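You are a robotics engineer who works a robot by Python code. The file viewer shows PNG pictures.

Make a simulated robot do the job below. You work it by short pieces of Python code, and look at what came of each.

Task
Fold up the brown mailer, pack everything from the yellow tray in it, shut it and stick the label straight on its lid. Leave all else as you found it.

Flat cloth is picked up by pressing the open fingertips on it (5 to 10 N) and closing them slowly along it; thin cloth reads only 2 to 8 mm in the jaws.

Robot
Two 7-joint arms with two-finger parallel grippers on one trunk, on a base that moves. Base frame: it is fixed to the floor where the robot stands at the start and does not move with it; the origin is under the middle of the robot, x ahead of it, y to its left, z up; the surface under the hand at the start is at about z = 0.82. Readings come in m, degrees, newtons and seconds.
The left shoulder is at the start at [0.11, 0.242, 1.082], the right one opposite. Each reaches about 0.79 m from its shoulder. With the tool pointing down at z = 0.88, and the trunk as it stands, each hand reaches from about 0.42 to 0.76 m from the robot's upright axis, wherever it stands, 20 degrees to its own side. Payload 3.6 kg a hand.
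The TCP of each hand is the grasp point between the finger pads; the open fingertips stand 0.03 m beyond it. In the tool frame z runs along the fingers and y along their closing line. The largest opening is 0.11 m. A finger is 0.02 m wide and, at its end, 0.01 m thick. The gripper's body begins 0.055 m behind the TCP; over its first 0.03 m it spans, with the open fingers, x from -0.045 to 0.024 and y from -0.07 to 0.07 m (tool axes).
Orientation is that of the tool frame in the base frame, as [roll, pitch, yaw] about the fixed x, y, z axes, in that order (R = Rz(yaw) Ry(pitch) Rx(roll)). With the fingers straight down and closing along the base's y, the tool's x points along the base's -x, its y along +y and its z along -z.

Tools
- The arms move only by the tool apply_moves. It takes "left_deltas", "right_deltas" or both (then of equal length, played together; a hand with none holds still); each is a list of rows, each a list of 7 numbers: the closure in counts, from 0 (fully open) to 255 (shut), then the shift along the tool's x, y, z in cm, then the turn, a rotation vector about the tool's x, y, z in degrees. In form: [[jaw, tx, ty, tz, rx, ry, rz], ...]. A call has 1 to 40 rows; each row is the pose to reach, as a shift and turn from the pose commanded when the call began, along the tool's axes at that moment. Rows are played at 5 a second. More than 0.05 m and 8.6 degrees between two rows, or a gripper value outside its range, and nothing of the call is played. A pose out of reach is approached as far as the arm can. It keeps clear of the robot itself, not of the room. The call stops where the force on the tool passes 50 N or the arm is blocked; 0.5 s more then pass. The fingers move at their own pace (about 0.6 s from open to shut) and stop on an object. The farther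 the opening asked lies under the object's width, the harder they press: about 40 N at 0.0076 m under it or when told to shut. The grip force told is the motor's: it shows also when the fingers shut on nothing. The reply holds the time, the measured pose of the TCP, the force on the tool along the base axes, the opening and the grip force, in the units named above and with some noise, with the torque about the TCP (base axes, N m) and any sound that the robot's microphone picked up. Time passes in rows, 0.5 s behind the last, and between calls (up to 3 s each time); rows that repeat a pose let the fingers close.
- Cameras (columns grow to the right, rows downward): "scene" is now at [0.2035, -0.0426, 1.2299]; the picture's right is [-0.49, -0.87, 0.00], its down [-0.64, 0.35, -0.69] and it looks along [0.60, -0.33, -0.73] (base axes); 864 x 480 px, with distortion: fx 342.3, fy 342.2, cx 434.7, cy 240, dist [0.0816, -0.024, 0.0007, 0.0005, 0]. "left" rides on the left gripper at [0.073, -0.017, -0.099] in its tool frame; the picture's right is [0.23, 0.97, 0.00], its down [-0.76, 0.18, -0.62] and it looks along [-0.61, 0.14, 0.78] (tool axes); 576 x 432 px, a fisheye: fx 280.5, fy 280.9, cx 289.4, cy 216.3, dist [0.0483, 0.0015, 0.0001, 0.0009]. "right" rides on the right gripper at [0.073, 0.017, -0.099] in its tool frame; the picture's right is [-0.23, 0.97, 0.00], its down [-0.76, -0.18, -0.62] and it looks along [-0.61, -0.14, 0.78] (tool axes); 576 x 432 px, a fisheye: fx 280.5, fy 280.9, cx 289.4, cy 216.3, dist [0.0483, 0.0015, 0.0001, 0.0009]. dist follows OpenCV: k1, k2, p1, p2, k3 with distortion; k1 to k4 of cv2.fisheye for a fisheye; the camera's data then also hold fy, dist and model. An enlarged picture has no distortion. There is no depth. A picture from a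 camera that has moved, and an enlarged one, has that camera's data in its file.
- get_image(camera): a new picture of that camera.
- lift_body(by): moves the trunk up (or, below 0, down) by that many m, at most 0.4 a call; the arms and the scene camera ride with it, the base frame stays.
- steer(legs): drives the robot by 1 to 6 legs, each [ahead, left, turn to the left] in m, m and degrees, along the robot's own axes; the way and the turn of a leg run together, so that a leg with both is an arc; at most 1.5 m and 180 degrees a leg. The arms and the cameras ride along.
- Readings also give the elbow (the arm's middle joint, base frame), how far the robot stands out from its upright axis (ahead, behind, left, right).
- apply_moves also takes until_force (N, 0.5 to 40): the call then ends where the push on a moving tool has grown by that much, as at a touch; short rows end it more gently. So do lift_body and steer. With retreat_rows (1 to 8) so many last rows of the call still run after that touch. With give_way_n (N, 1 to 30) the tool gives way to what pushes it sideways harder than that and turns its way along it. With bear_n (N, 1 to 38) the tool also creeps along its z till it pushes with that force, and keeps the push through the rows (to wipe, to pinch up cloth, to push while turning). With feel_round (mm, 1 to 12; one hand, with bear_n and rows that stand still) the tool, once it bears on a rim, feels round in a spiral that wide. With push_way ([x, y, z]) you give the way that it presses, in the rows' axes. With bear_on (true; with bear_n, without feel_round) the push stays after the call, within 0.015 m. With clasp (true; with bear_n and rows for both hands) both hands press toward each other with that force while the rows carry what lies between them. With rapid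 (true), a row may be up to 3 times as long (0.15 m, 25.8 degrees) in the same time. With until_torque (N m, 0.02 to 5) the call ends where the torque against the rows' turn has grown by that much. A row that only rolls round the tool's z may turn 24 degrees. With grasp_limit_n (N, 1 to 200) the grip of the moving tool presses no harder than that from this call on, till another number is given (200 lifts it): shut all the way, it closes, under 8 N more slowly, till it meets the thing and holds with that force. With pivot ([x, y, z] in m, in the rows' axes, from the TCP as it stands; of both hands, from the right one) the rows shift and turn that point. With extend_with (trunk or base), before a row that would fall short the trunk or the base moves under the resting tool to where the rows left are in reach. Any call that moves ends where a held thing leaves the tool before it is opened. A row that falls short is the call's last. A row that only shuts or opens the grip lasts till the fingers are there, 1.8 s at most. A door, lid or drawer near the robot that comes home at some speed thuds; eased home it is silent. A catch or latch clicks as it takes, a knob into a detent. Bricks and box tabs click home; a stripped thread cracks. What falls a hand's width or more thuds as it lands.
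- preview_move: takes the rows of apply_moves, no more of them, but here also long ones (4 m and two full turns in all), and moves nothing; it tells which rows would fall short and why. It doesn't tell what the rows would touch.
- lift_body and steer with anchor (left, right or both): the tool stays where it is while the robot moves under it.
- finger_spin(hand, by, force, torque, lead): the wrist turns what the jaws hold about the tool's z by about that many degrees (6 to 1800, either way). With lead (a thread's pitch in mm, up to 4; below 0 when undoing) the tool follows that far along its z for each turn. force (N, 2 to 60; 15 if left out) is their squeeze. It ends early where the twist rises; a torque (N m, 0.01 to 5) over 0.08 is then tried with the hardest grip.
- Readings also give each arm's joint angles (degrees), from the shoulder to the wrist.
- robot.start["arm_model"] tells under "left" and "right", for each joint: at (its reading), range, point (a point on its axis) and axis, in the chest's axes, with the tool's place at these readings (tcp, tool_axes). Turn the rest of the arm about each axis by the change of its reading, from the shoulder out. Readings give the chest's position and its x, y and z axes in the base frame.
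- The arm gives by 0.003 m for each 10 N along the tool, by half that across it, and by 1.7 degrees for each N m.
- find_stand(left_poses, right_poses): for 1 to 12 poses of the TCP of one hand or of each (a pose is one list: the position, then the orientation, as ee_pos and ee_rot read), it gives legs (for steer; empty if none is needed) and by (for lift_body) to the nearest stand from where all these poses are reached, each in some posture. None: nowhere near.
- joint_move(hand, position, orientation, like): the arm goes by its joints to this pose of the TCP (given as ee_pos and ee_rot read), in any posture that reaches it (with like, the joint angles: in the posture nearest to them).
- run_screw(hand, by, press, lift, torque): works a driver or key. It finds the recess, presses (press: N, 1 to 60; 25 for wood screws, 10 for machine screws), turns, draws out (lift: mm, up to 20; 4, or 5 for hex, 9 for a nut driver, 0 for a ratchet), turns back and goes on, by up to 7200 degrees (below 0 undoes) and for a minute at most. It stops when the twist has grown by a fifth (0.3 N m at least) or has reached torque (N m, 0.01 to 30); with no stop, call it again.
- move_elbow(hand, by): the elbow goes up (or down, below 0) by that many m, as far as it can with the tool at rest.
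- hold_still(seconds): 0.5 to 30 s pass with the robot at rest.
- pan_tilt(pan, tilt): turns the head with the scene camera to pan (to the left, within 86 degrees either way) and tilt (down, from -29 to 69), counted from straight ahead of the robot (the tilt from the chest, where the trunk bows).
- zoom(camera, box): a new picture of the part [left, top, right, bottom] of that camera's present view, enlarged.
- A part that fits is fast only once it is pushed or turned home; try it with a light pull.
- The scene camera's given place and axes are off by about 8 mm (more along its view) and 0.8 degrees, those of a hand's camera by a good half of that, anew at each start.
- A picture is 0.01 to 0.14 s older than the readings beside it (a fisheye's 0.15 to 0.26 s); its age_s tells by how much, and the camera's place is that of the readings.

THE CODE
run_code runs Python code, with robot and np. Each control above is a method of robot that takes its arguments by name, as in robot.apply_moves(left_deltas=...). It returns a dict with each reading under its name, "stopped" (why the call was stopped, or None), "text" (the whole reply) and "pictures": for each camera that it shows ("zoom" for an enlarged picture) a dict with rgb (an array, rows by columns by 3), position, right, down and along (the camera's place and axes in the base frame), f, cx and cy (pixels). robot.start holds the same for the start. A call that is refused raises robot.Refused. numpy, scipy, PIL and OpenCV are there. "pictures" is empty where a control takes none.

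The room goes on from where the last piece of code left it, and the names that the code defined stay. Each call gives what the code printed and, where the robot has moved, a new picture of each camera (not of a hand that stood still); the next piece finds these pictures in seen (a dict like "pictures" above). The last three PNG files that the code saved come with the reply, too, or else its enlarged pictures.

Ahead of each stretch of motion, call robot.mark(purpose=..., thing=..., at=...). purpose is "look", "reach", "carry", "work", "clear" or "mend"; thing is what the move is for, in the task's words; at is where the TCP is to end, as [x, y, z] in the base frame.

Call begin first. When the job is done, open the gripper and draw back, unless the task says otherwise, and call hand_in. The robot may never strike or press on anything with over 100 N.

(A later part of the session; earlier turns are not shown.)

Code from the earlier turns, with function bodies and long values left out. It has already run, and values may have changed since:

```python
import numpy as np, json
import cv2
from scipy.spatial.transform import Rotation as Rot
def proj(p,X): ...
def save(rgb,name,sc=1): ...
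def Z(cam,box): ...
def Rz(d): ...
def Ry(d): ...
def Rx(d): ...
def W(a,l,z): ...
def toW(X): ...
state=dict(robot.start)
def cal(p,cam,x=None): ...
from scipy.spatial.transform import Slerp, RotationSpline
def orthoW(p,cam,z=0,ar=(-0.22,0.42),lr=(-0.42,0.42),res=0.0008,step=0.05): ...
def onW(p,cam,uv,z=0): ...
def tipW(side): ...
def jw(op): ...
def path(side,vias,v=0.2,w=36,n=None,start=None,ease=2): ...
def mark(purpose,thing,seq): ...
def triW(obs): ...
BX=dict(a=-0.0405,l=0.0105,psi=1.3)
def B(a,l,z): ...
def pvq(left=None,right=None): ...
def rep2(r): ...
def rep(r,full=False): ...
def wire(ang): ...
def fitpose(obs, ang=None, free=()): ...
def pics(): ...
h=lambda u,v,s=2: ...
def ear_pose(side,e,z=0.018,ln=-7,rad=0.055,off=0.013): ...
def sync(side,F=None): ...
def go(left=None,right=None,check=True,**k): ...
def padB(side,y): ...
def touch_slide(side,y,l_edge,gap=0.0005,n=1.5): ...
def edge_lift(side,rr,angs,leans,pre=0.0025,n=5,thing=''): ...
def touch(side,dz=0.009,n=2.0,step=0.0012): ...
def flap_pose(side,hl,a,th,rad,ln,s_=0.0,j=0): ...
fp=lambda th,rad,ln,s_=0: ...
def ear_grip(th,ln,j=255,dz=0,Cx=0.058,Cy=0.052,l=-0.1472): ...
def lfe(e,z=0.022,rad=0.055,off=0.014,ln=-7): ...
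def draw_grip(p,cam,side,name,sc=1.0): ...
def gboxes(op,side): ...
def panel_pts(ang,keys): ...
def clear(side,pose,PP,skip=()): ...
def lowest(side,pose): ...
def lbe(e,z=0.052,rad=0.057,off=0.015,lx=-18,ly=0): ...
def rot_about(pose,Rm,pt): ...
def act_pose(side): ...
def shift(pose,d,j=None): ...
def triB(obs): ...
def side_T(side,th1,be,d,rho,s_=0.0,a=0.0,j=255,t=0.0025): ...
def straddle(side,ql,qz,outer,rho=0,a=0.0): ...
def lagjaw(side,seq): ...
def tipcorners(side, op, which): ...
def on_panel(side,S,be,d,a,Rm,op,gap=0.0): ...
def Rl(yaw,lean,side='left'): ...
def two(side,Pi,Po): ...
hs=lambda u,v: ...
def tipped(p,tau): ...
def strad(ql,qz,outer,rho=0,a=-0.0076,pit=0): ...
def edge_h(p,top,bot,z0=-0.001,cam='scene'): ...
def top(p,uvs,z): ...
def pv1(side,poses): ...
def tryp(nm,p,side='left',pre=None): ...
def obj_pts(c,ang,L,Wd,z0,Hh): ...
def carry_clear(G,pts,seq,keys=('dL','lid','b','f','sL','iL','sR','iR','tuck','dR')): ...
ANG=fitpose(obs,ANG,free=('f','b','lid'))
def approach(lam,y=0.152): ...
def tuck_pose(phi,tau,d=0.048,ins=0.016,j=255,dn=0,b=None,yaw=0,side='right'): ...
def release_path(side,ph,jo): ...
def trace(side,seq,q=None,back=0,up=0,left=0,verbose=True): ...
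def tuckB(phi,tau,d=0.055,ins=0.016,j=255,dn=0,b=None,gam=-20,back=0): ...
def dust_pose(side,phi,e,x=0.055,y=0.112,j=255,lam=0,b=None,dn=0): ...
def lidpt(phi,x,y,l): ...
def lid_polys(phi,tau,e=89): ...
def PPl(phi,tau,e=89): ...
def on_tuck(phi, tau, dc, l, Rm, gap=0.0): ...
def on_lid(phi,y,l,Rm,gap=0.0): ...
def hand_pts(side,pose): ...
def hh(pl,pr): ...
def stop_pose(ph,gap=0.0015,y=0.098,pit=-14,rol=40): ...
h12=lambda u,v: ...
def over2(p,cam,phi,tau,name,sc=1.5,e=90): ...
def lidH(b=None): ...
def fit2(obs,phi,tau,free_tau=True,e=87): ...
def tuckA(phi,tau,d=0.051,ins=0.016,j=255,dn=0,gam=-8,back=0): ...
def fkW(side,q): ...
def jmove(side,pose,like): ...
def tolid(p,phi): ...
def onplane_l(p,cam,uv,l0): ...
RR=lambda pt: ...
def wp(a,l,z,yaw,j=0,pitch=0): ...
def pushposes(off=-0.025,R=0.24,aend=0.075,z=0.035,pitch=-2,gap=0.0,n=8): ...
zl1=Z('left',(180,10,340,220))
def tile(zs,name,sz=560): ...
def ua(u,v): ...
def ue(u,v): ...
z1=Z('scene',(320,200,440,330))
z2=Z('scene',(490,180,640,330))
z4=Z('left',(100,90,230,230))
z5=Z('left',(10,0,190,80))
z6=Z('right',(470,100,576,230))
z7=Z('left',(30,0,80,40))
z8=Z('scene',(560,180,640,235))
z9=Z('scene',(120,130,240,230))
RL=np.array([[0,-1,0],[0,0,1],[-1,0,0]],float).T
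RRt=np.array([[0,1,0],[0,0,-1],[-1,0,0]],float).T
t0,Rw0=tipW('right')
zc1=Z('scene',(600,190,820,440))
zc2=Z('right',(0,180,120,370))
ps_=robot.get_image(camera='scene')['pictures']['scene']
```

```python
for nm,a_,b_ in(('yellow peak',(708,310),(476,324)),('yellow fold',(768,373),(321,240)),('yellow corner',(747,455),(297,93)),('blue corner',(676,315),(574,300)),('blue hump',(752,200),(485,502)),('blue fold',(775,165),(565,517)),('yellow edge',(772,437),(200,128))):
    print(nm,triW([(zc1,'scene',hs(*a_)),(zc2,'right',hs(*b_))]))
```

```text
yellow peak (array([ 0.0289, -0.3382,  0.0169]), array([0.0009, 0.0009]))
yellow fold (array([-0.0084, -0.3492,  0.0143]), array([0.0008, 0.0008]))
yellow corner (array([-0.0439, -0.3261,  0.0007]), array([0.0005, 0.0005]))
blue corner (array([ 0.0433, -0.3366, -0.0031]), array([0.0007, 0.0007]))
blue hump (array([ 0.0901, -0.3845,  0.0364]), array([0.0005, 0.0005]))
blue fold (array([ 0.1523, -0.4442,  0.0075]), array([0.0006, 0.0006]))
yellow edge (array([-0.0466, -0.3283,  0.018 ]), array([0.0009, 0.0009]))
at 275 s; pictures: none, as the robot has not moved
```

```python
PPc=PPl(90,90)
LABY=1.6
Rg=Rz(LABY)@Ry(1.0)@RRt
pre=(jw(0.028),np.array([0.152,-0.278,0.077]),Rg)
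t0,Rw0=tipW('right')
sl=Slerp([0,1],Rot.from_matrix([Rw0,Rg]))
vias=[(30,t0+[-0.022,-0.012,0.012],Rw0),(170,np.array([-0.05,-0.15,0.085]),sl(0.22).as_matrix()),(jw(0.028),np.array([0.01,-0.255,0.10]),sl(0.6).as_matrix()),(jw(0.028),np.array([0.10,-0.277,0.095]),sl(0.93).as_matrix()),pre]
sR=path('right',vias,v=0.2,w=38)
print(len(sR),pvq(right=sR))
for p in sR: print(np.round(p[1],3),clear('right',p,PPc)[0],np.round(B(*lowest('right',p)[0]),3),lowest('right',p)[1])
o=trace('right',sR[::3]+[sR[-1]])
def Lpose(a,l,z,tilt=40,yaw=0,j=255):
    Rm=Rz(yaw)@Rx(-tilt)@Rz(90)
    return (j,np.array([a,l,z]),Rm)
print(Lpose(0,0,0)[2], tipW('left')[1])
for tilt,yaw in((40,0),(40,25),(25,25),(15,30),(50,20)):
    s=path('left',[Lpose(0.06,0.08,0.16,tilt,yaw),Lpose(0.118,-0.028,0.095,tilt,yaw),Lpose(0.03,-0.028,0.09,tilt,yaw)])
    print(tilt,yaw,len(s),pvq(left=s)); trace('left',s[::5]+[s[-1]])
```

```text
19 every row is in reach
[-0.03  -0.057  0.044] (10.0, 'f+', 'f') [-0.039 -0.119  0.043] f-t
[-0.044 -0.07   0.055] (24.0, 'f-', 'f') [-0.056 -0.014  0.053] f+t
[-0.047 -0.092  0.066] (24.1, 'f-t', 'f') [-0.061 -0.045  0.06 ] f+t
[-0.049 -0.119  0.076] (24.3, 'f-t', 'f') [-0.065 -0.082  0.067] f+t
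[-0.05  -0.145  0.084] (27.3, 'f-t', 'f') [-0.066 -0.118  0.073] f+t
[-0.048 -0.165  0.088] (29.4, 'f-t', 'f') [-0.064 -0.143  0.075] f+t
[-0.042 -0.186  0.092] (30.1, 'f+t', 'f') [-0.059 -0.167  0.076] f+t
[-0.033 -0.207  0.095] (24.9, 'f+t', 'f') [-0.049 -0.191  0.077] f+t
[-0.021 -0.226  0.097] (27.6, 'f+t', 'sR') [-0.036 -0.213  0.078] f+t
[-0.007 -0.241  0.099] (38.1, 'f+', 'sR') [-0.022 -0.232  0.079] f+t
[ 0.006 -0.253  0.1  ] (44.5, 'f+', 'sR') [-0.008 -0.246  0.078] f+t
[ 0.019 -0.259  0.1  ] (50.3, 'f+', 'sR') [ 0.007 -0.256  0.077] f+t
[ 0.035 -0.265  0.099] (47.1, 'body', 'f') [-0.067 -0.242  0.074] body
[ 0.052 -0.27   0.099] (39.8, 'box', 'sR') [-0.049 -0.256  0.064] body
[ 0.07  -0.274  0.098] (36.1, 'box', 'sR') [-0.028 -0.271  0.055] body
[ 0.089 -0.276  0.096] (41.2, 'box', 'sR') [-0.006 -0.284  0.047] body
[ 0.116 -0.277  0.091] (49.8, 'box', 'sR') [ 0.026 -0.296  0.037] body
[ 0.143 -0.278  0.081] (56.3, 'box', 'sR') [ 0.056 -0.302  0.023] body
[ 0.152 -0.278  0.077] (58.0, 'box', 'sR') [ 0.065 -0.256  0.018] body
[ 123   18 -113   99  128  -84  100] 0.0 0.0 elb [-0.14 -0.31  0.35] wr [-0.04 -0.06  0.26]
[ 132   25 -116  116  121  -90  102] 0.0 0.0 elb [-0.16 -0.35  0.39] wr [-0.1  -0.09  0.29]
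[ 137   31 -121  130  105  -98  102] 0.0 0.0 elb [-0.19 -0.38  0.4 ] wr [-0.15 -0.13  0.28]
[ 136   39 -129  137   81 -104   95] 0.0 0.0 elb [-0.2  -0.42  0.38] wr [-0.16 -0.17  0.24]
[ 133   43 -140  136   51 -103   86] 0.0 0.0 elb [-0.21 -0.44  0.36] wr [-0.16 -0.21  0.19]
[ 127   45 -147  125   17  -93   76] 0.0 0.0 elb [-0.21 -0.45  0.33] wr [-0.13 -0.26  0.13]
[ 119   41 -147  106   -2  -82   76] 0.0 0.0 elb [-0.19 -0.44  0.3 ] wr [-0.07 -0.28  0.08]
[ 118   41 -147  106   -2  -82   76] 0.0 0.0 elb [-0.19 -0.44  0.3 ] wr [-0.07 -0.28  0.08]
[[ 0.     -1.      0.    ]
 [ 0.766   0.      0.6428]
 [-0.6428 -0.      0.766 ]] [[-0.1444 -0.8629  0.4843]
 [ 0.2314  0.4464  0.8644]
 [-0.9621  0.2368  0.1352]]
40 0 15 every row is in reach
[  90   52  -85   74  -55  115 -124] 0.0 0.0 elb [-0.22  0.47  0.21] wr [0.06 0.38 0.16]
[105  43 -84  80 -70  89 -87] 0.0 0.0 elb [-0.18  0.43  0.27] wr [0.07 0.28 0.3 ]
[107  18 -90  61 -79  77 -75] 0.0 0.0 elb [-0.12  0.31  0.27] wr [0.11 0.13 0.28]
[104  26 -90  87 -86  65 -53] 0.0 0.0 elb [-0.13  0.35  0.26] wr [0.03 0.11 0.26]
40 25 17 every row is in reach
[  90   52  -85   75  -54  114 -123] 0.0 0.0 elb [-0.22  0.47  0.21] wr [0.06 0.38 0.16]
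[100  53 -82  91 -63  77 -75] 0.0 0.0 elb [-0.22  0.47  0.25] wr [0.03 0.32 0.27]
[111  37 -89  94 -96  65 -27] 0.0 0.0 elb [-0.16  0.4   0.29] wr [0.02 0.18 0.32]
[ 105   29  -91  100 -110   58   -7] 0.0 0.0 elb [-0.14  0.36  0.26] wr [-0.02  0.1   0.26]
[ 105   30  -91  103 -112   58   -4] 0.0 0.0 elb [-0.14  0.37  0.26] wr [-0.03  0.1   0.26]
25 25 18 left hand would fall short: row 17, 18 (row 17: the arm would meet the other arm; short by 0.013 m and 0.0 degrees; the last pose is in reach with the trunk moved by 0.05 m; with extend_with the robot looks for a place from which the rows are in reach)
[  90   52  -85   75  -55  115 -123] 0.0 0.0 elb [-0.22  0.47  0.21] wr [0.06 0.38 0.16]
[103  52 -83  88 -67  86 -77] 0.0 0.0 elb [-0.21  0.47  0.26] wr [0.04 0.32 0.29]
[119  35 -93  91 -97  83 -34] 0.0 0.0 elb [-0.16  0.39  0.33] wr [0.02 0.17 0.36]
[ 111   17  -95   81 -104   75  -22] 0.0 0.0 elb [-0.12  0.3   0.29] wr [0.03 0.06 0.29]
[ 112   20  -95   92 -107   74  -13] 0.0 0.0 elb [-0.13  0.32  0.3 ] wr [-0.01  0.06  0.29]
15 30 20 left hand would fall short: row 19, 20 (row 19: the arm would meet the other arm; short by 0.024 m and 0.0 degrees; the last pose is in reach with the trunk moved by -0.15 m; with extend_with the robot looks for a place from which the rows are in reach)
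[  90   52  -85   75  -55  115 -123] 0.0 0.0 elb [-0.22  0.47  0.21] wr [0.06 0.38 0.16]
[103  52 -84  87 -67  91 -80] 0.0 0.0 elb [-0.21  0.47  0.26] wr [0.04 0.33 0.28]
[119  37 -93  89 -92  88 -41] 0.0 0.0 elb [-0.17  0.4   0.32] wr [0.03 0.2  0.36]
[ 116    7 -100   59  -99   88  -34] 0.0 0.0 elb [-0.12  0.25  0.32] wr [0.08 0.04 0.32]
[ 116   13  -98   85 -105   84  -13] 0.0 0.0 elb [-0.12  0.28  0.32] wr [0.   0.02 0.3 ]
50 20 16 every row is in reach
[  90   52  -85   75  -54  114 -123] 0.0 0.0 elb [-0.22  0.47  0.21] wr [0.06 0.38 0.16]
[ 99  53 -81  91 -61  72 -76] 0.0 0.0 elb [-0.22  0.47  0.24] wr [0.03 0.32 0.27]
[105  35 -89  89 -85  51 -36] 0.0 0.0 elb [-0.15  0.39  0.27] wr [0.04 0.18 0.27]
[ 101   34  -91  104 -105   44  -11] 0.0 0.0 elb [-0.15  0.39  0.25] wr [-0.03  0.13  0.23]
[ 101   34  -91  104 -105   44  -11] 0.0 0.0 elb [-0.15  0.39  0.25] wr [-0.03  0.13  0.23]
at 275 s; pictures: scene
```

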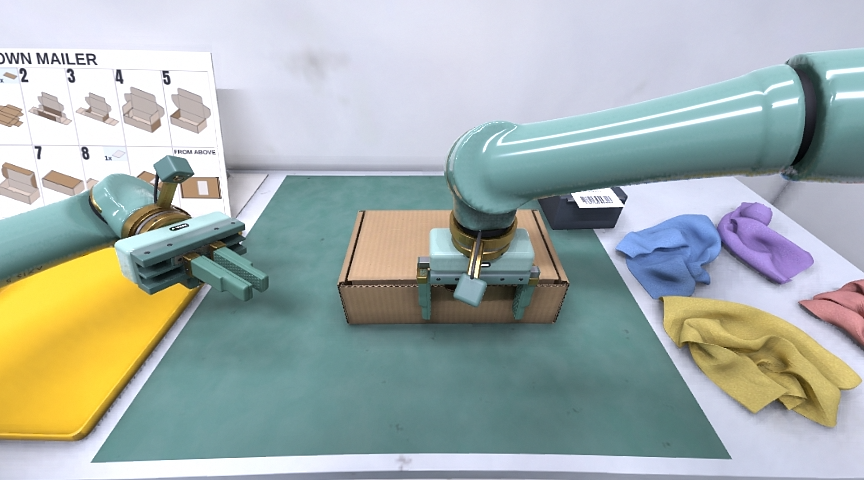

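```python
mark('reach','label',sR); r=go(right=sR)
z1=Z('left',(30,0,130,60)); z2=Z('scene',(540,160,660,260)); z3=Z('right',(160,80,400,320))
save(z1['rgb'],'a.png',1.5); save(z2['rgb'],'b.png',1.5); save(z3['rgb'],'c.png',1.5)
```

```text
t=279.1 stopped=None
 l tcp[-0.0384  0.2188  0.1288] tip[-0.053   0.1929  0.1248] F[ 0.7 -0.3 -0.1] T[-0.02  0.03 -0.02] op 0.0097 gf 0.0 elb[-0.22  0.47  0.21] q[  90   52  -85   75  -54  116 -125]
 r tcp[ 0.1231 -0.2785  0.0786] tip[ 0.1531 -0.2777  0.0782] F[0.6 0.7 0.2] T[0.02 0.01 0.02] op 0.0288 gf 0.1 elb[-0.22 -0.47  0.24] q[ 105   51 -125  107  -10  -73   58]
 >> right joints allow a turn about the tool's z of: [290.0, -240.0] | stops so far: 1, the hardest at 51 N
   box tip right [ 0.0767 -0.25    0.0772] planned [ 0.0756 -0.2503  0.076 ] rot err [-0.2 -0.3 -0.1]
at 279 s; pictures: scene, right, a.png, b.png, c.png
```

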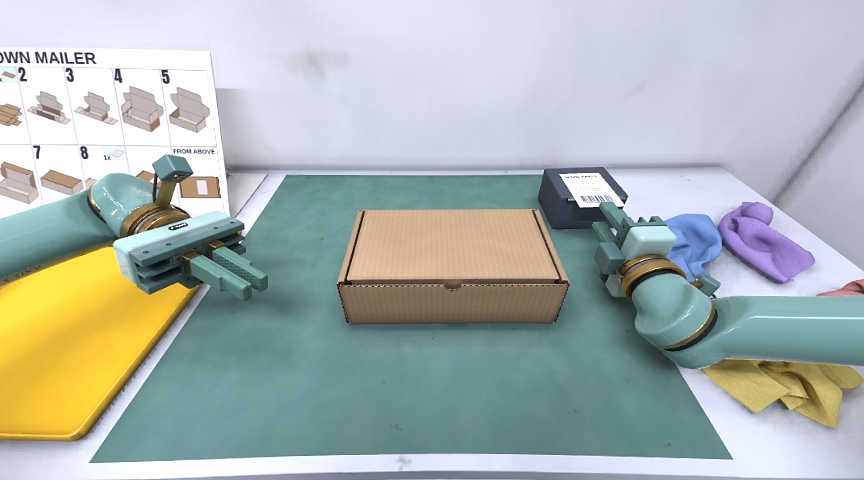

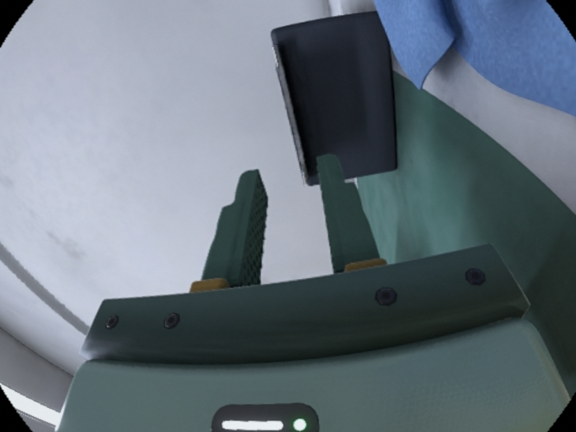

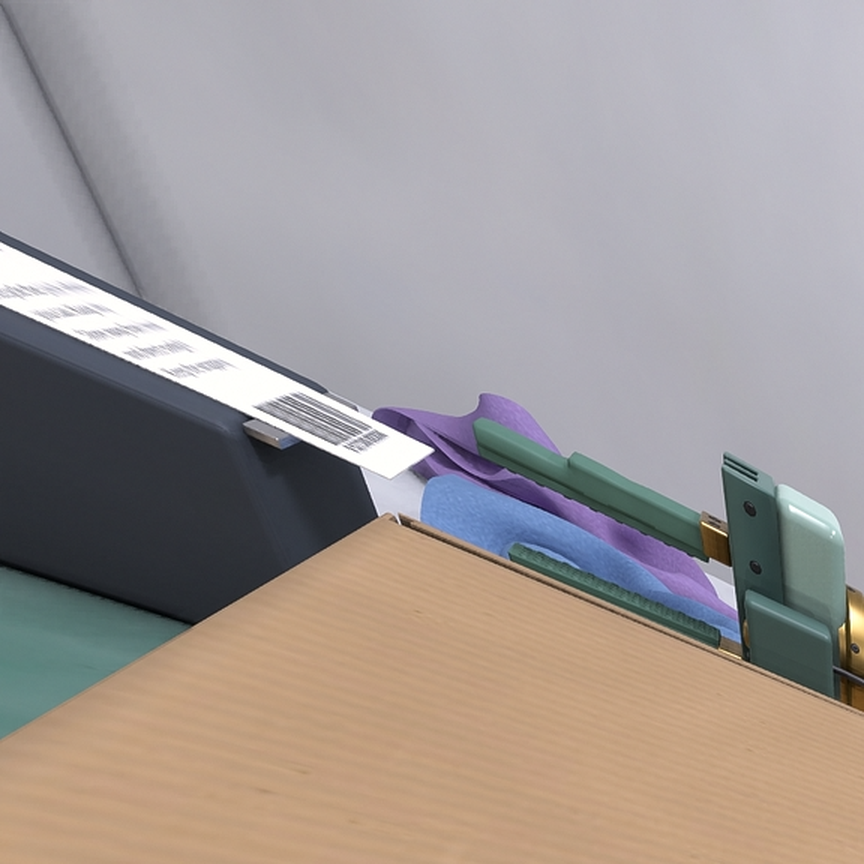

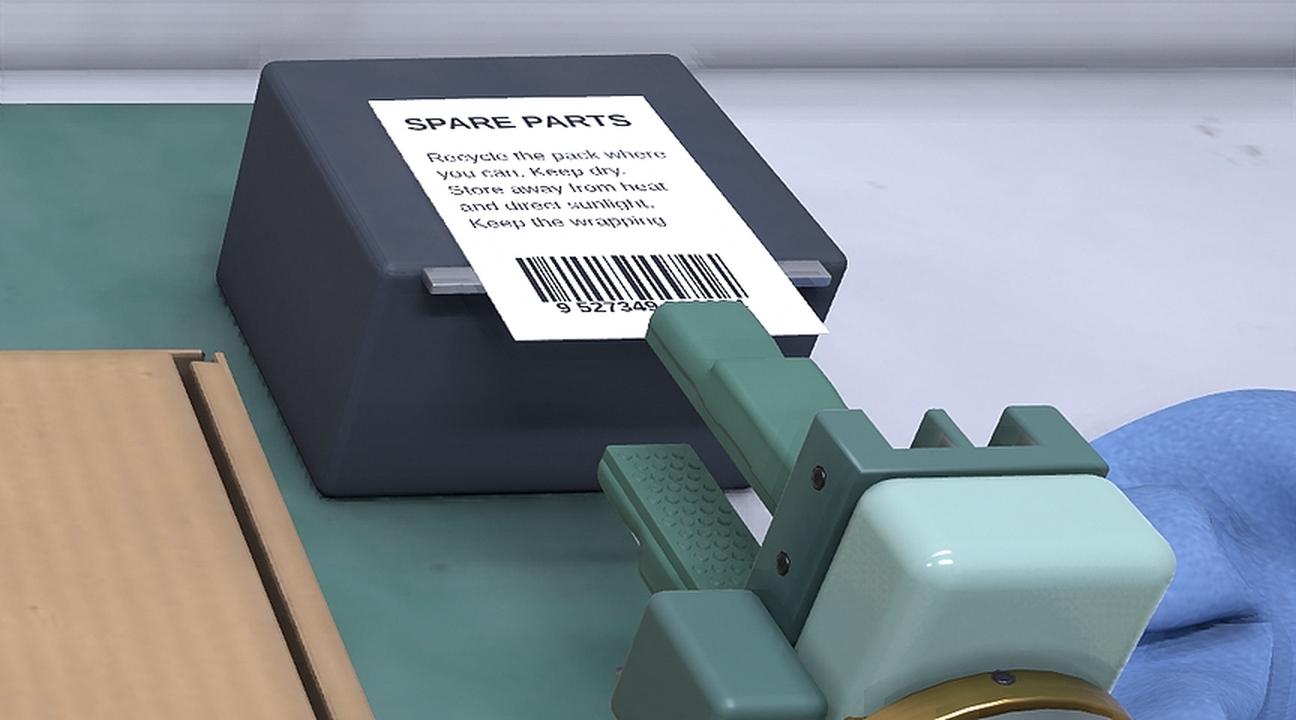

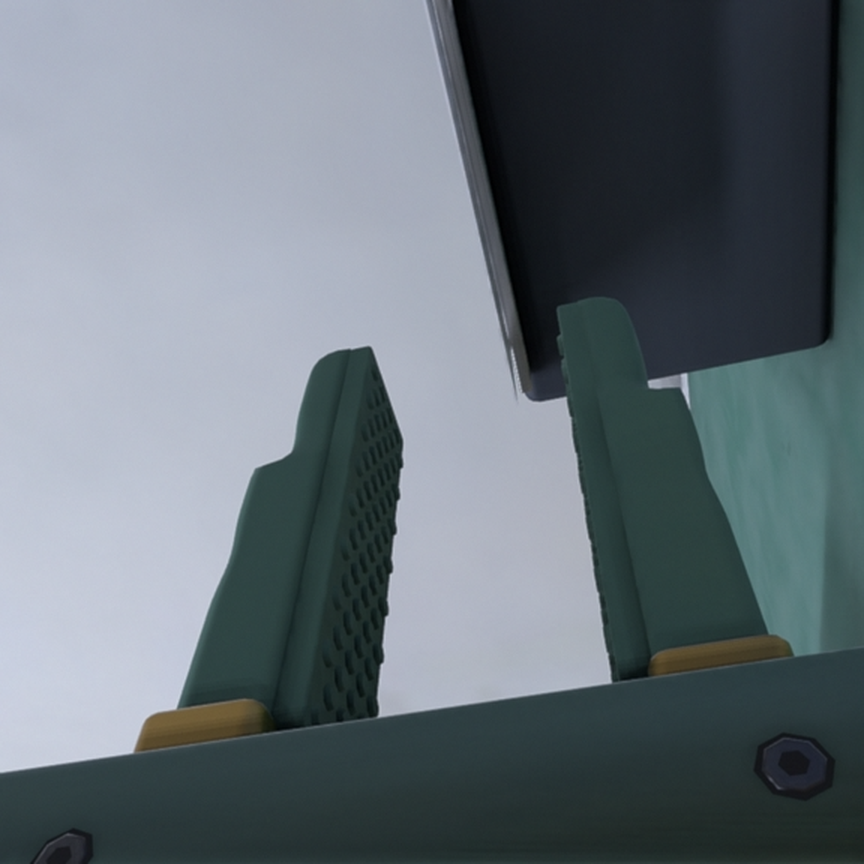

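```python
z4=Z('right',(240,10,340,200)); z5=Z('left',(50,10,100,45))
def drawpts(z,cam,polys,name,sc=1.5,cols=None):
    im=cv2.resize(np.asarray(z['rgb']).astype(np.uint8),None,fx=sc,fy=sc,interpolation=cv2.INTER_CUBIC); q=cal(z,cam)
    for k,poly in enumerate(polys):
        poly=np.array(poly); pts=np.concatenate([np.linspace(poly[i],poly[(i+1)%len(poly)],8) for i in range(len(poly))])
        X=np.array([W(*x) for x in pts]); ok=(X-q['position'])@q['along']>0.01; uv=(proj(q,X)+0.5)*sc-0.5
        for i in range(len(uv)-1):
            if ok[i] and ok[i+1] and np.abs(uv[i:i+2]).max()<5000: cv2.line(im,tuple(np.round(uv[i]*8).astype(int)),tuple(np.round(uv[i+1]*8).astype(int)),(255,0,0) if cols is None else cols[k],1,cv2.LINE_AA,3)
    save(im,name)
def pads(side):
    j,tip,Rw=act_pose(side); op=state[side+'_opening']
    return [[tip+Rw@np.array([x,s*op/2,z]) for x,z in((-0.01,0),(0.01,0),(0.01,0.03),(-0.01,0.03))] for s in(-1,1)]
lab=[triW([(z2,'scene',hs(514,340)),(z1,'left',hs(391,477))]),triW([(z2,'scene',hs(830,333)),(z1,'left',hs(434,450))])]
print(lab)
for zz in (0.0725,0.0745,0.0765):
    LB=np.array([onW(z2,'scene',hs(*uv),zz)[0] for uv in((514,340),(830,333),(643,96),(368,100))]); print(zz,np.round(LB,4).tolist(),np.linalg.norm(LB-np.roll(LB,1,0),axis=1))
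LB=np.array([onW(z2,'scene',hs(*uv),0.0745)[0] for uv in((514,340),(830,333),(643,96),(368,100))])
drawpts(z2,'scene',pads('right'),'a.png'); drawpts(z5,'left',pads('right')+[LB],'b.png'); drawpts(z4,'right',pads('right')+[LB],'c.png',2)
```

```text
[(array([ 0.1731, -0.2485,  0.0769]), array([0.0004, 0.0004])), (array([ 0.1761, -0.3243,  0.0761]), array([0.0008, 0.0008]))]
0.0725 [[0.1802, -0.252, 0.0725], [0.1827, -0.3284, 0.0725], [0.2986, -0.3256, 0.0725], [0.297, -0.2495, 0.0725]] [0.1168 0.0764 0.1159 0.0761]
0.0745 [[0.1773, -0.2505, 0.0745], [0.1798, -0.3265, 0.0745], [0.295, -0.3237, 0.0745], [0.2933, -0.248, 0.0745]] [0.1161 0.076  0.1153 0.0757]
0.0765 [[0.1744, -0.2491, 0.0765], [0.1768, -0.3246, 0.0765], [0.2914, -0.3218, 0.0765], [0.2897, -0.2466, 0.0765]] [0.1154 0.0755 0.1146 0.0752]
at 279 s; pictures: a.png, b.png, c.png
```

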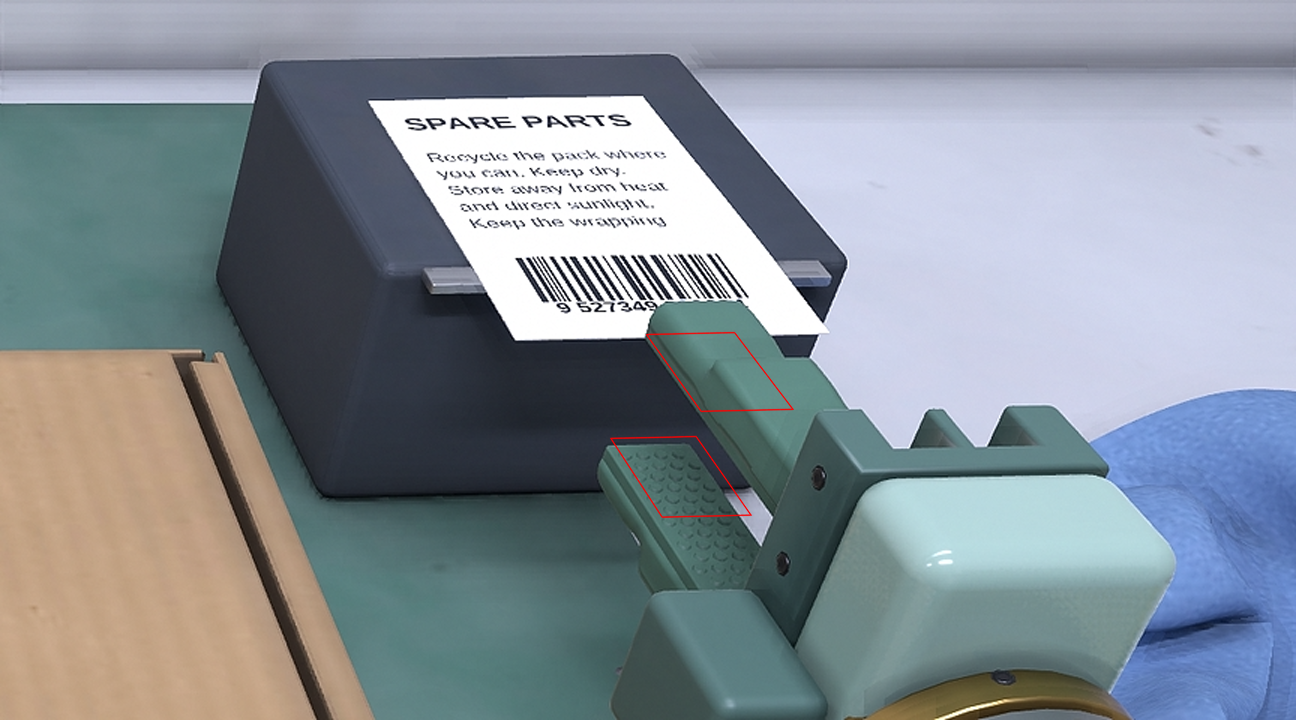

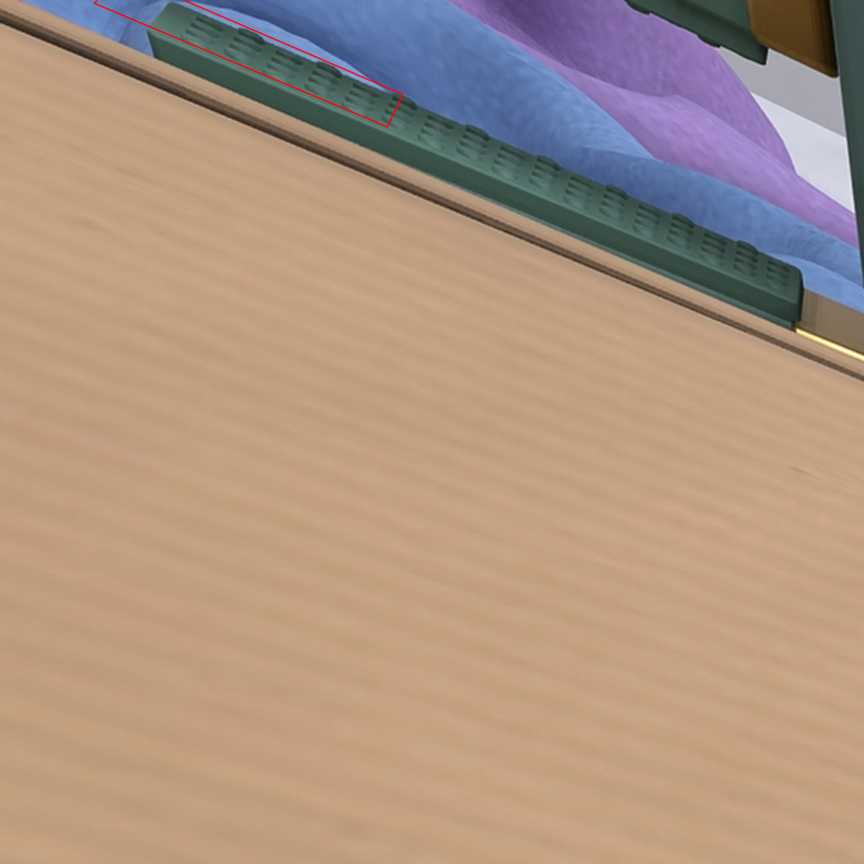

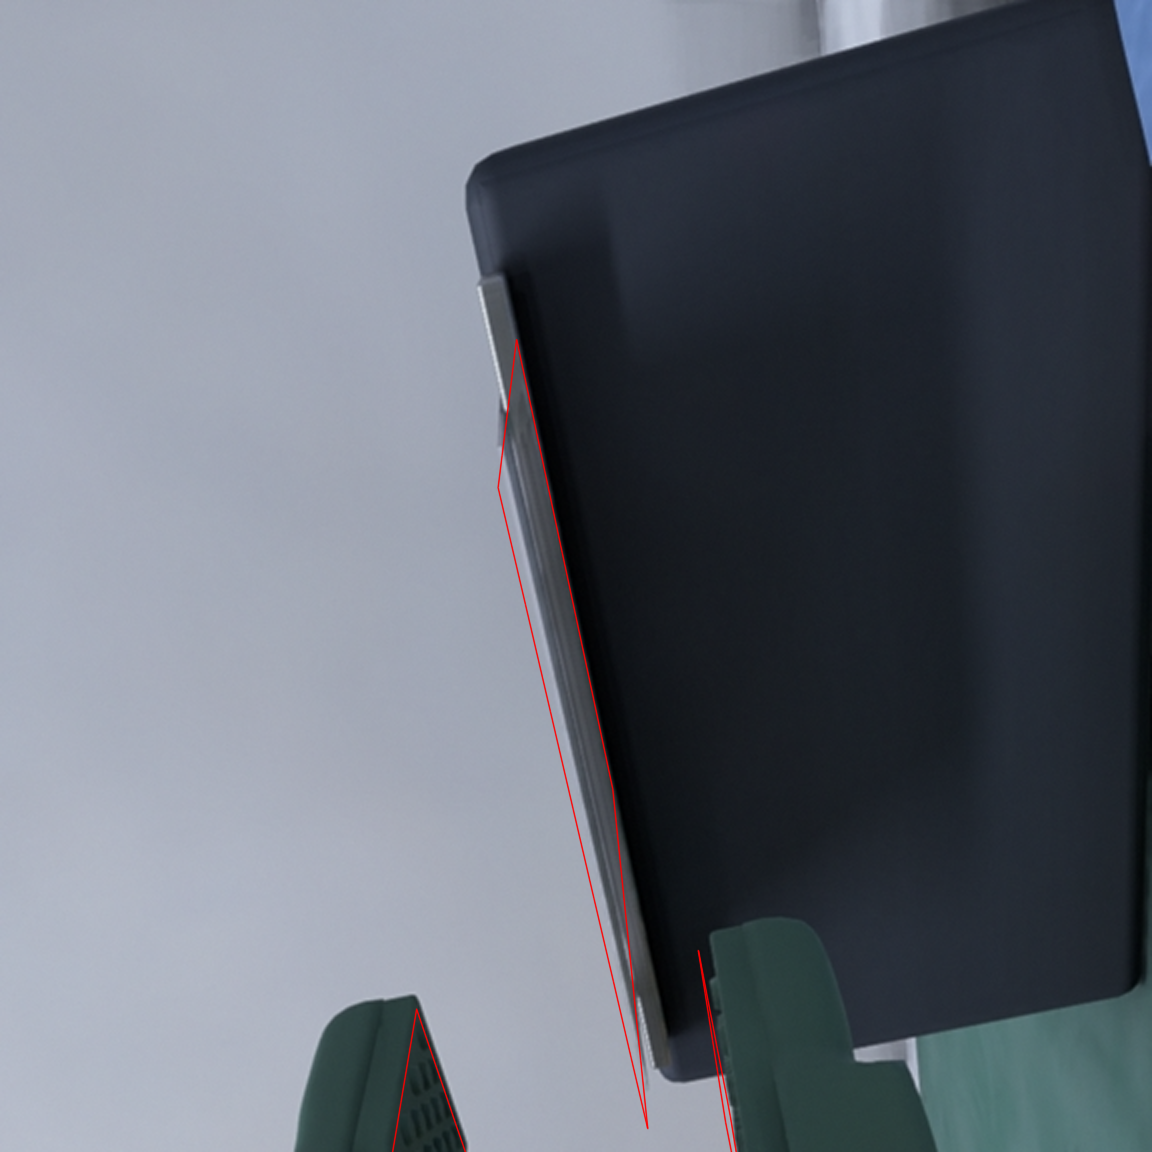

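```python
print('FR',triW([(z2,'scene',hs(830,333)),(z4,'right',h(499,445))]),triW([(z1,'left',hs(434,450)),(z4,'right',h(499,445))]))
print('FL',triW([(z2,'scene',hs(514,340)),(z4,'right',h(648,1088))]),triW([(z1,'left',hs(391,477)),(z4,'right',h(648,1088))]))
print('lower pad R',triW([(z2,'scene',hs(690,445)),(z4,'right',h(710,935))]),'model',np.round(pads('right')[1],4)[:2])
print('lower pad L',triW([(z2,'scene',hs(608,446)),(z1,'left',hs(510,550))]),triW([(z2,'scene',hs(608,446)),(z3,'right',hs(567,395))]))
print('bar R',triW([(z2,'scene',hs(829,277)),(z4,'right',h(478,287))]))
print('bar L',triW([(z2,'scene',hs(432,284)),(z4,'right',h(653,1068))]))
print(cal(z4,'right')['position'],toW(cal(z4,'right')['position']),z4['f'])
```

```text
FR (array([ 0.1827, -0.3289,  0.0731]), array([0.0008, 0.0008])) (array([ 0.1772, -0.3305,  0.0737]), array([0.0004, 0.0004]))
FL (array([ 0.1815, -0.253 ,  0.0727]), array([0.001, 0.001])) (array([ 0.1754, -0.258 ,  0.0736]), array([0.0005, 0.0005]))
lower pad R (array([ 0.1539, -0.288 ,  0.0617]), array([0.0009, 0.0009])) model [[ 0.1532 -0.2878  0.0639]
 [ 0.1527 -0.2678  0.0638]]
lower pad L (array([ 0.1463, -0.2644,  0.0656]), array([0.0005, 0.0005])) (array([ 0.1553, -0.2701,  0.0617]), array([0.0021, 0.0021]))
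bar R (array([ 0.2075, -0.3392,  0.073 ]), array([0.0009, 0.0009]))
bar L (array([ 0.2053, -0.2403,  0.073 ]), array([0.0009, 0.0009]))
[ 0.4795 -0.5917  0.8847] [ 0.0303 -0.3562  0.0637] 700.3
at 279 s; pictures: none, as the robot has not moved
```

```python
G=(jw(0.022),np.array([0.197,-0.279,0.0737]),Rg)
s=path('right',[G],v=0.07)
s=s+[(jw(0.012),)+G[1:],(255,)+G[1:],(255,)+G[1:]]
mark('reach','label',s); r=go(right=s,grasp_limit_n=20)
z1=Z('left',(30,0,130,60)); z2=Z('scene',(540,160,660,260)); z3=Z('right',(180,40,400,260))
save(z1['rgb'],'a.png',1.5); save(z2['rgb'],'b.png',1.5); save(z3['rgb'],'c.png',1.5)
```

```text
t=282.1 stopped=None
 l tcp[-0.0387  0.2188  0.1289] tip[-0.0533  0.1929  0.1249] F[-0.5  0.6  0.3] T[-0.03 -0.01 -0.04] op 0.0097 gf 0.1 elb[-0.22  0.47  0.21] q[  90   52  -85   75  -54  116 -125]
 r tcp[ 0.1662 -0.2794  0.0752] tip[ 0.1961 -0.2785  0.0748] F[-1.6 -1.3  3.5] T[-0.02 -0.16  0.  ] op 0.0001 gf 28.9 elb[-0.2  -0.45  0.24] q[ 103   46 -123   96  -11  -67   59]
 >> right joints allow a turn about the tool's z of: [300.0, -250.0] | stops so far: 1, the hardest at 51 N
   mean left [-0.17  0.12  0.04]
   mean right [-0.42 -0.09  1.17]
   box tip right [ 0.1198 -0.251   0.0738] planned [ 0.1206 -0.2514  0.0727] rot err [ 0.2 -0.3 -0. ]
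at 282 s; pictures: scene, right, a.png, b.png, c.png
```

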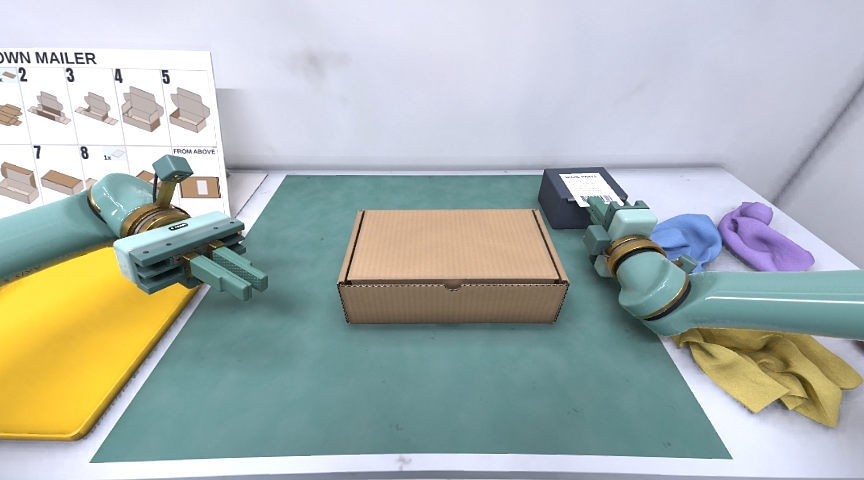

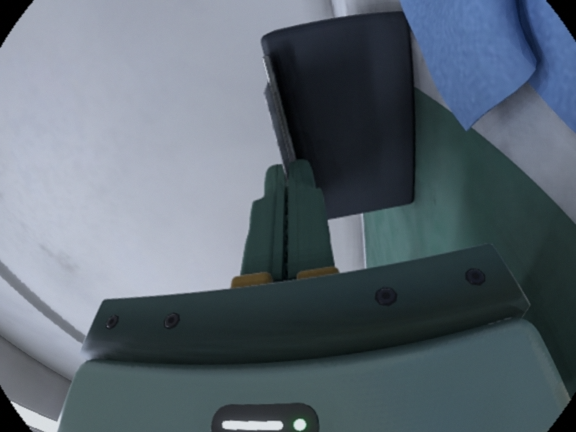

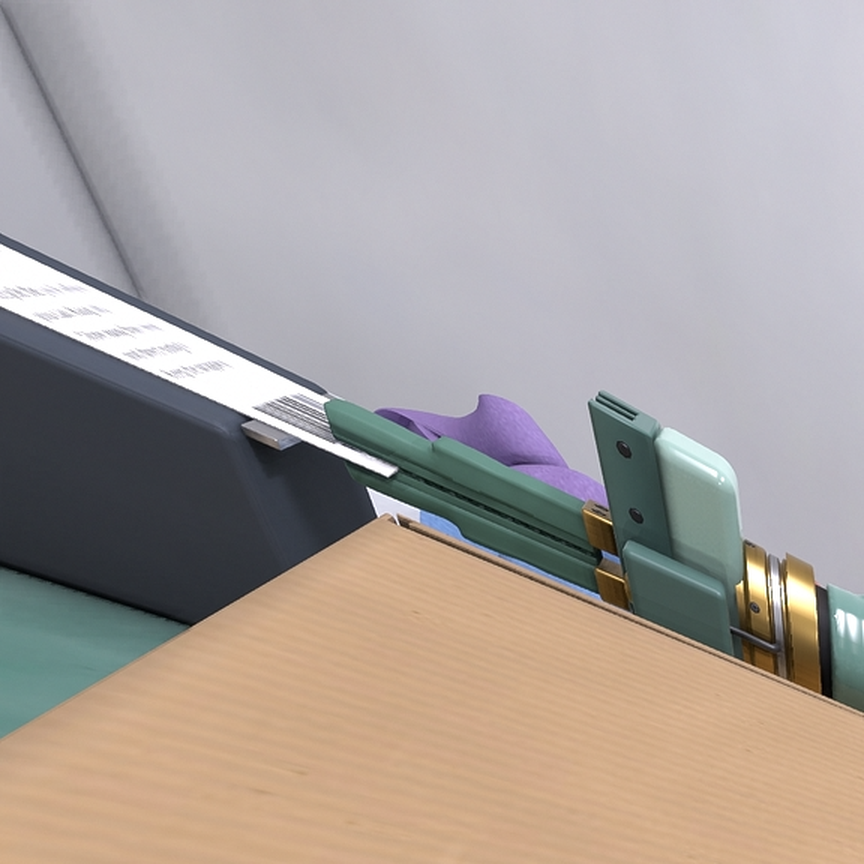

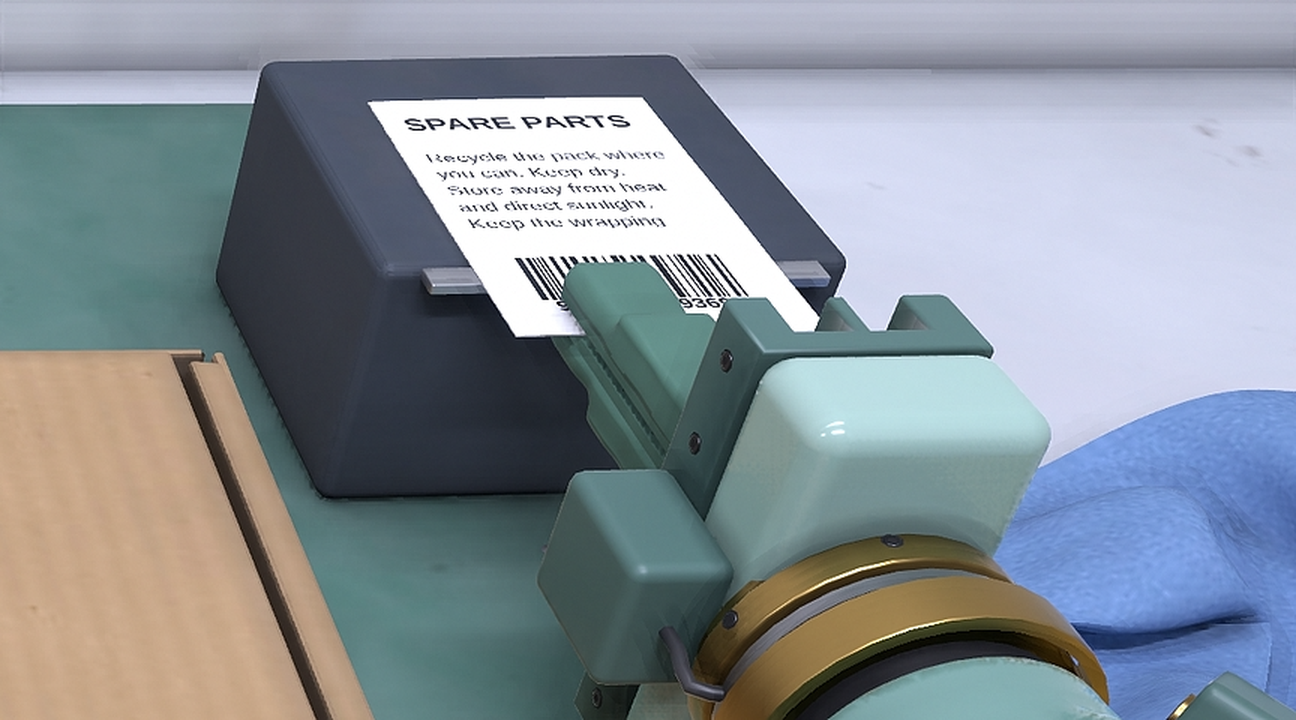

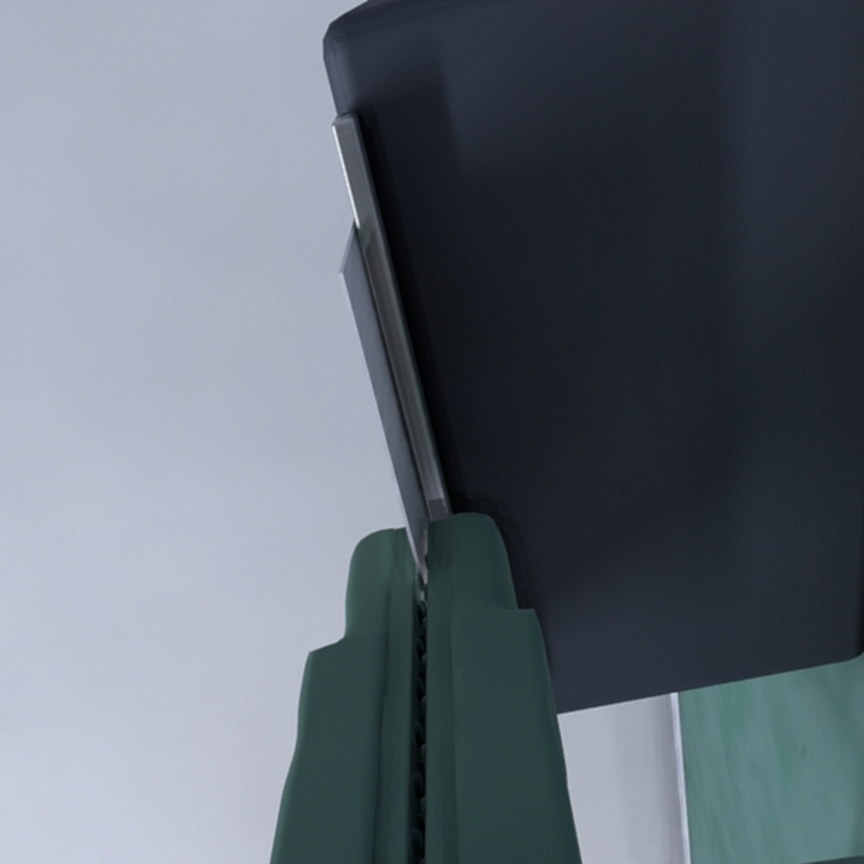

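```python
Gc=(255,G[1],Rg)
s=path('right',[(255,G[1]+[-0.008,0,0.004],Rg),(255,G[1]+[-0.03,0.0,0.025],Rg)],v=0.03)
mark('carry','label',s); r=go(right=s,until_force=12)
print(r['text'][-600:])
z1=Z('left',(20,0,140,60)); z2=Z('scene',(540,150,680,260)); z3=Z('right',(180,0,400,220))
save(z1['rgb'],'a.png',1.5); save(z2['rgb'],'b.png',1.5); save(z3['rgb'],'c.png',1.5)
```

```text
t=284.4 stopped=None
 l tcp[-0.0386  0.2189  0.129 ] tip[-0.0531  0.1929  0.125 ] F[-1.2 -0.1  0.6] T[ 0.    0.   -0.02] op 0.0097 gf 0.1 elb[-0.22  0.47  0.21] q[  90   52  -85   75  -54  116 -125]
 r tcp[ 0.1366 -0.2793  0.0987] tip[ 0.1666 -0.2785  0.0982] F[-0.1 -0.4  0.1] T[-0.02 -0.01  0.01] op 0.0001 gf 28.9 elb[-0.22 -0.47  0.25] q[ 107   51 -123  106   -8  -70   55]
 >> right joints allow a turn about the tool's z of: [290.0, -240.0] | stops so far: 1, the hardest at 51 N
   box tip right [ 0.0902 -0.2508  0.0972] planned [ 0.0906 -0.2513  0.0977] rot err [0.2 0.  0. ]
2, -0.4, 0.1]
right_ft_torque: [-0.02, 0.0, 0.01]
right_opening: 0.0001
right_gripper_force: 28.9
right_joint angles: [107.1, 51.2, -123.3, 105.8, -7.6, -69.6, 54.8]
right_elbow: [0.2091, -0.6176, 1.0726]
right joints allow a turn about the tool's z of: [290.0, -240.0]
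trunk travel left (down, up): [-0.199, 0.564]
robot x, y, heading: [0.0584, -0.0701, -19.3]
stands out: [0.707, 0.322, 0.535, 0.546]
chest position: [0.1454, -0.1007, 1.0853]
chest axes: [[0.9125, -0.3211, -0.2536], [0.3319, 0.9433, 0.0], [0.2393, -0.0841, 0.9673]]
head pan, tilt: [0.1, 39.9]
stops so far: 1, the hardest at 51 N
at 284 s; pictures: scene, right, a.png, b.png, c.png
```

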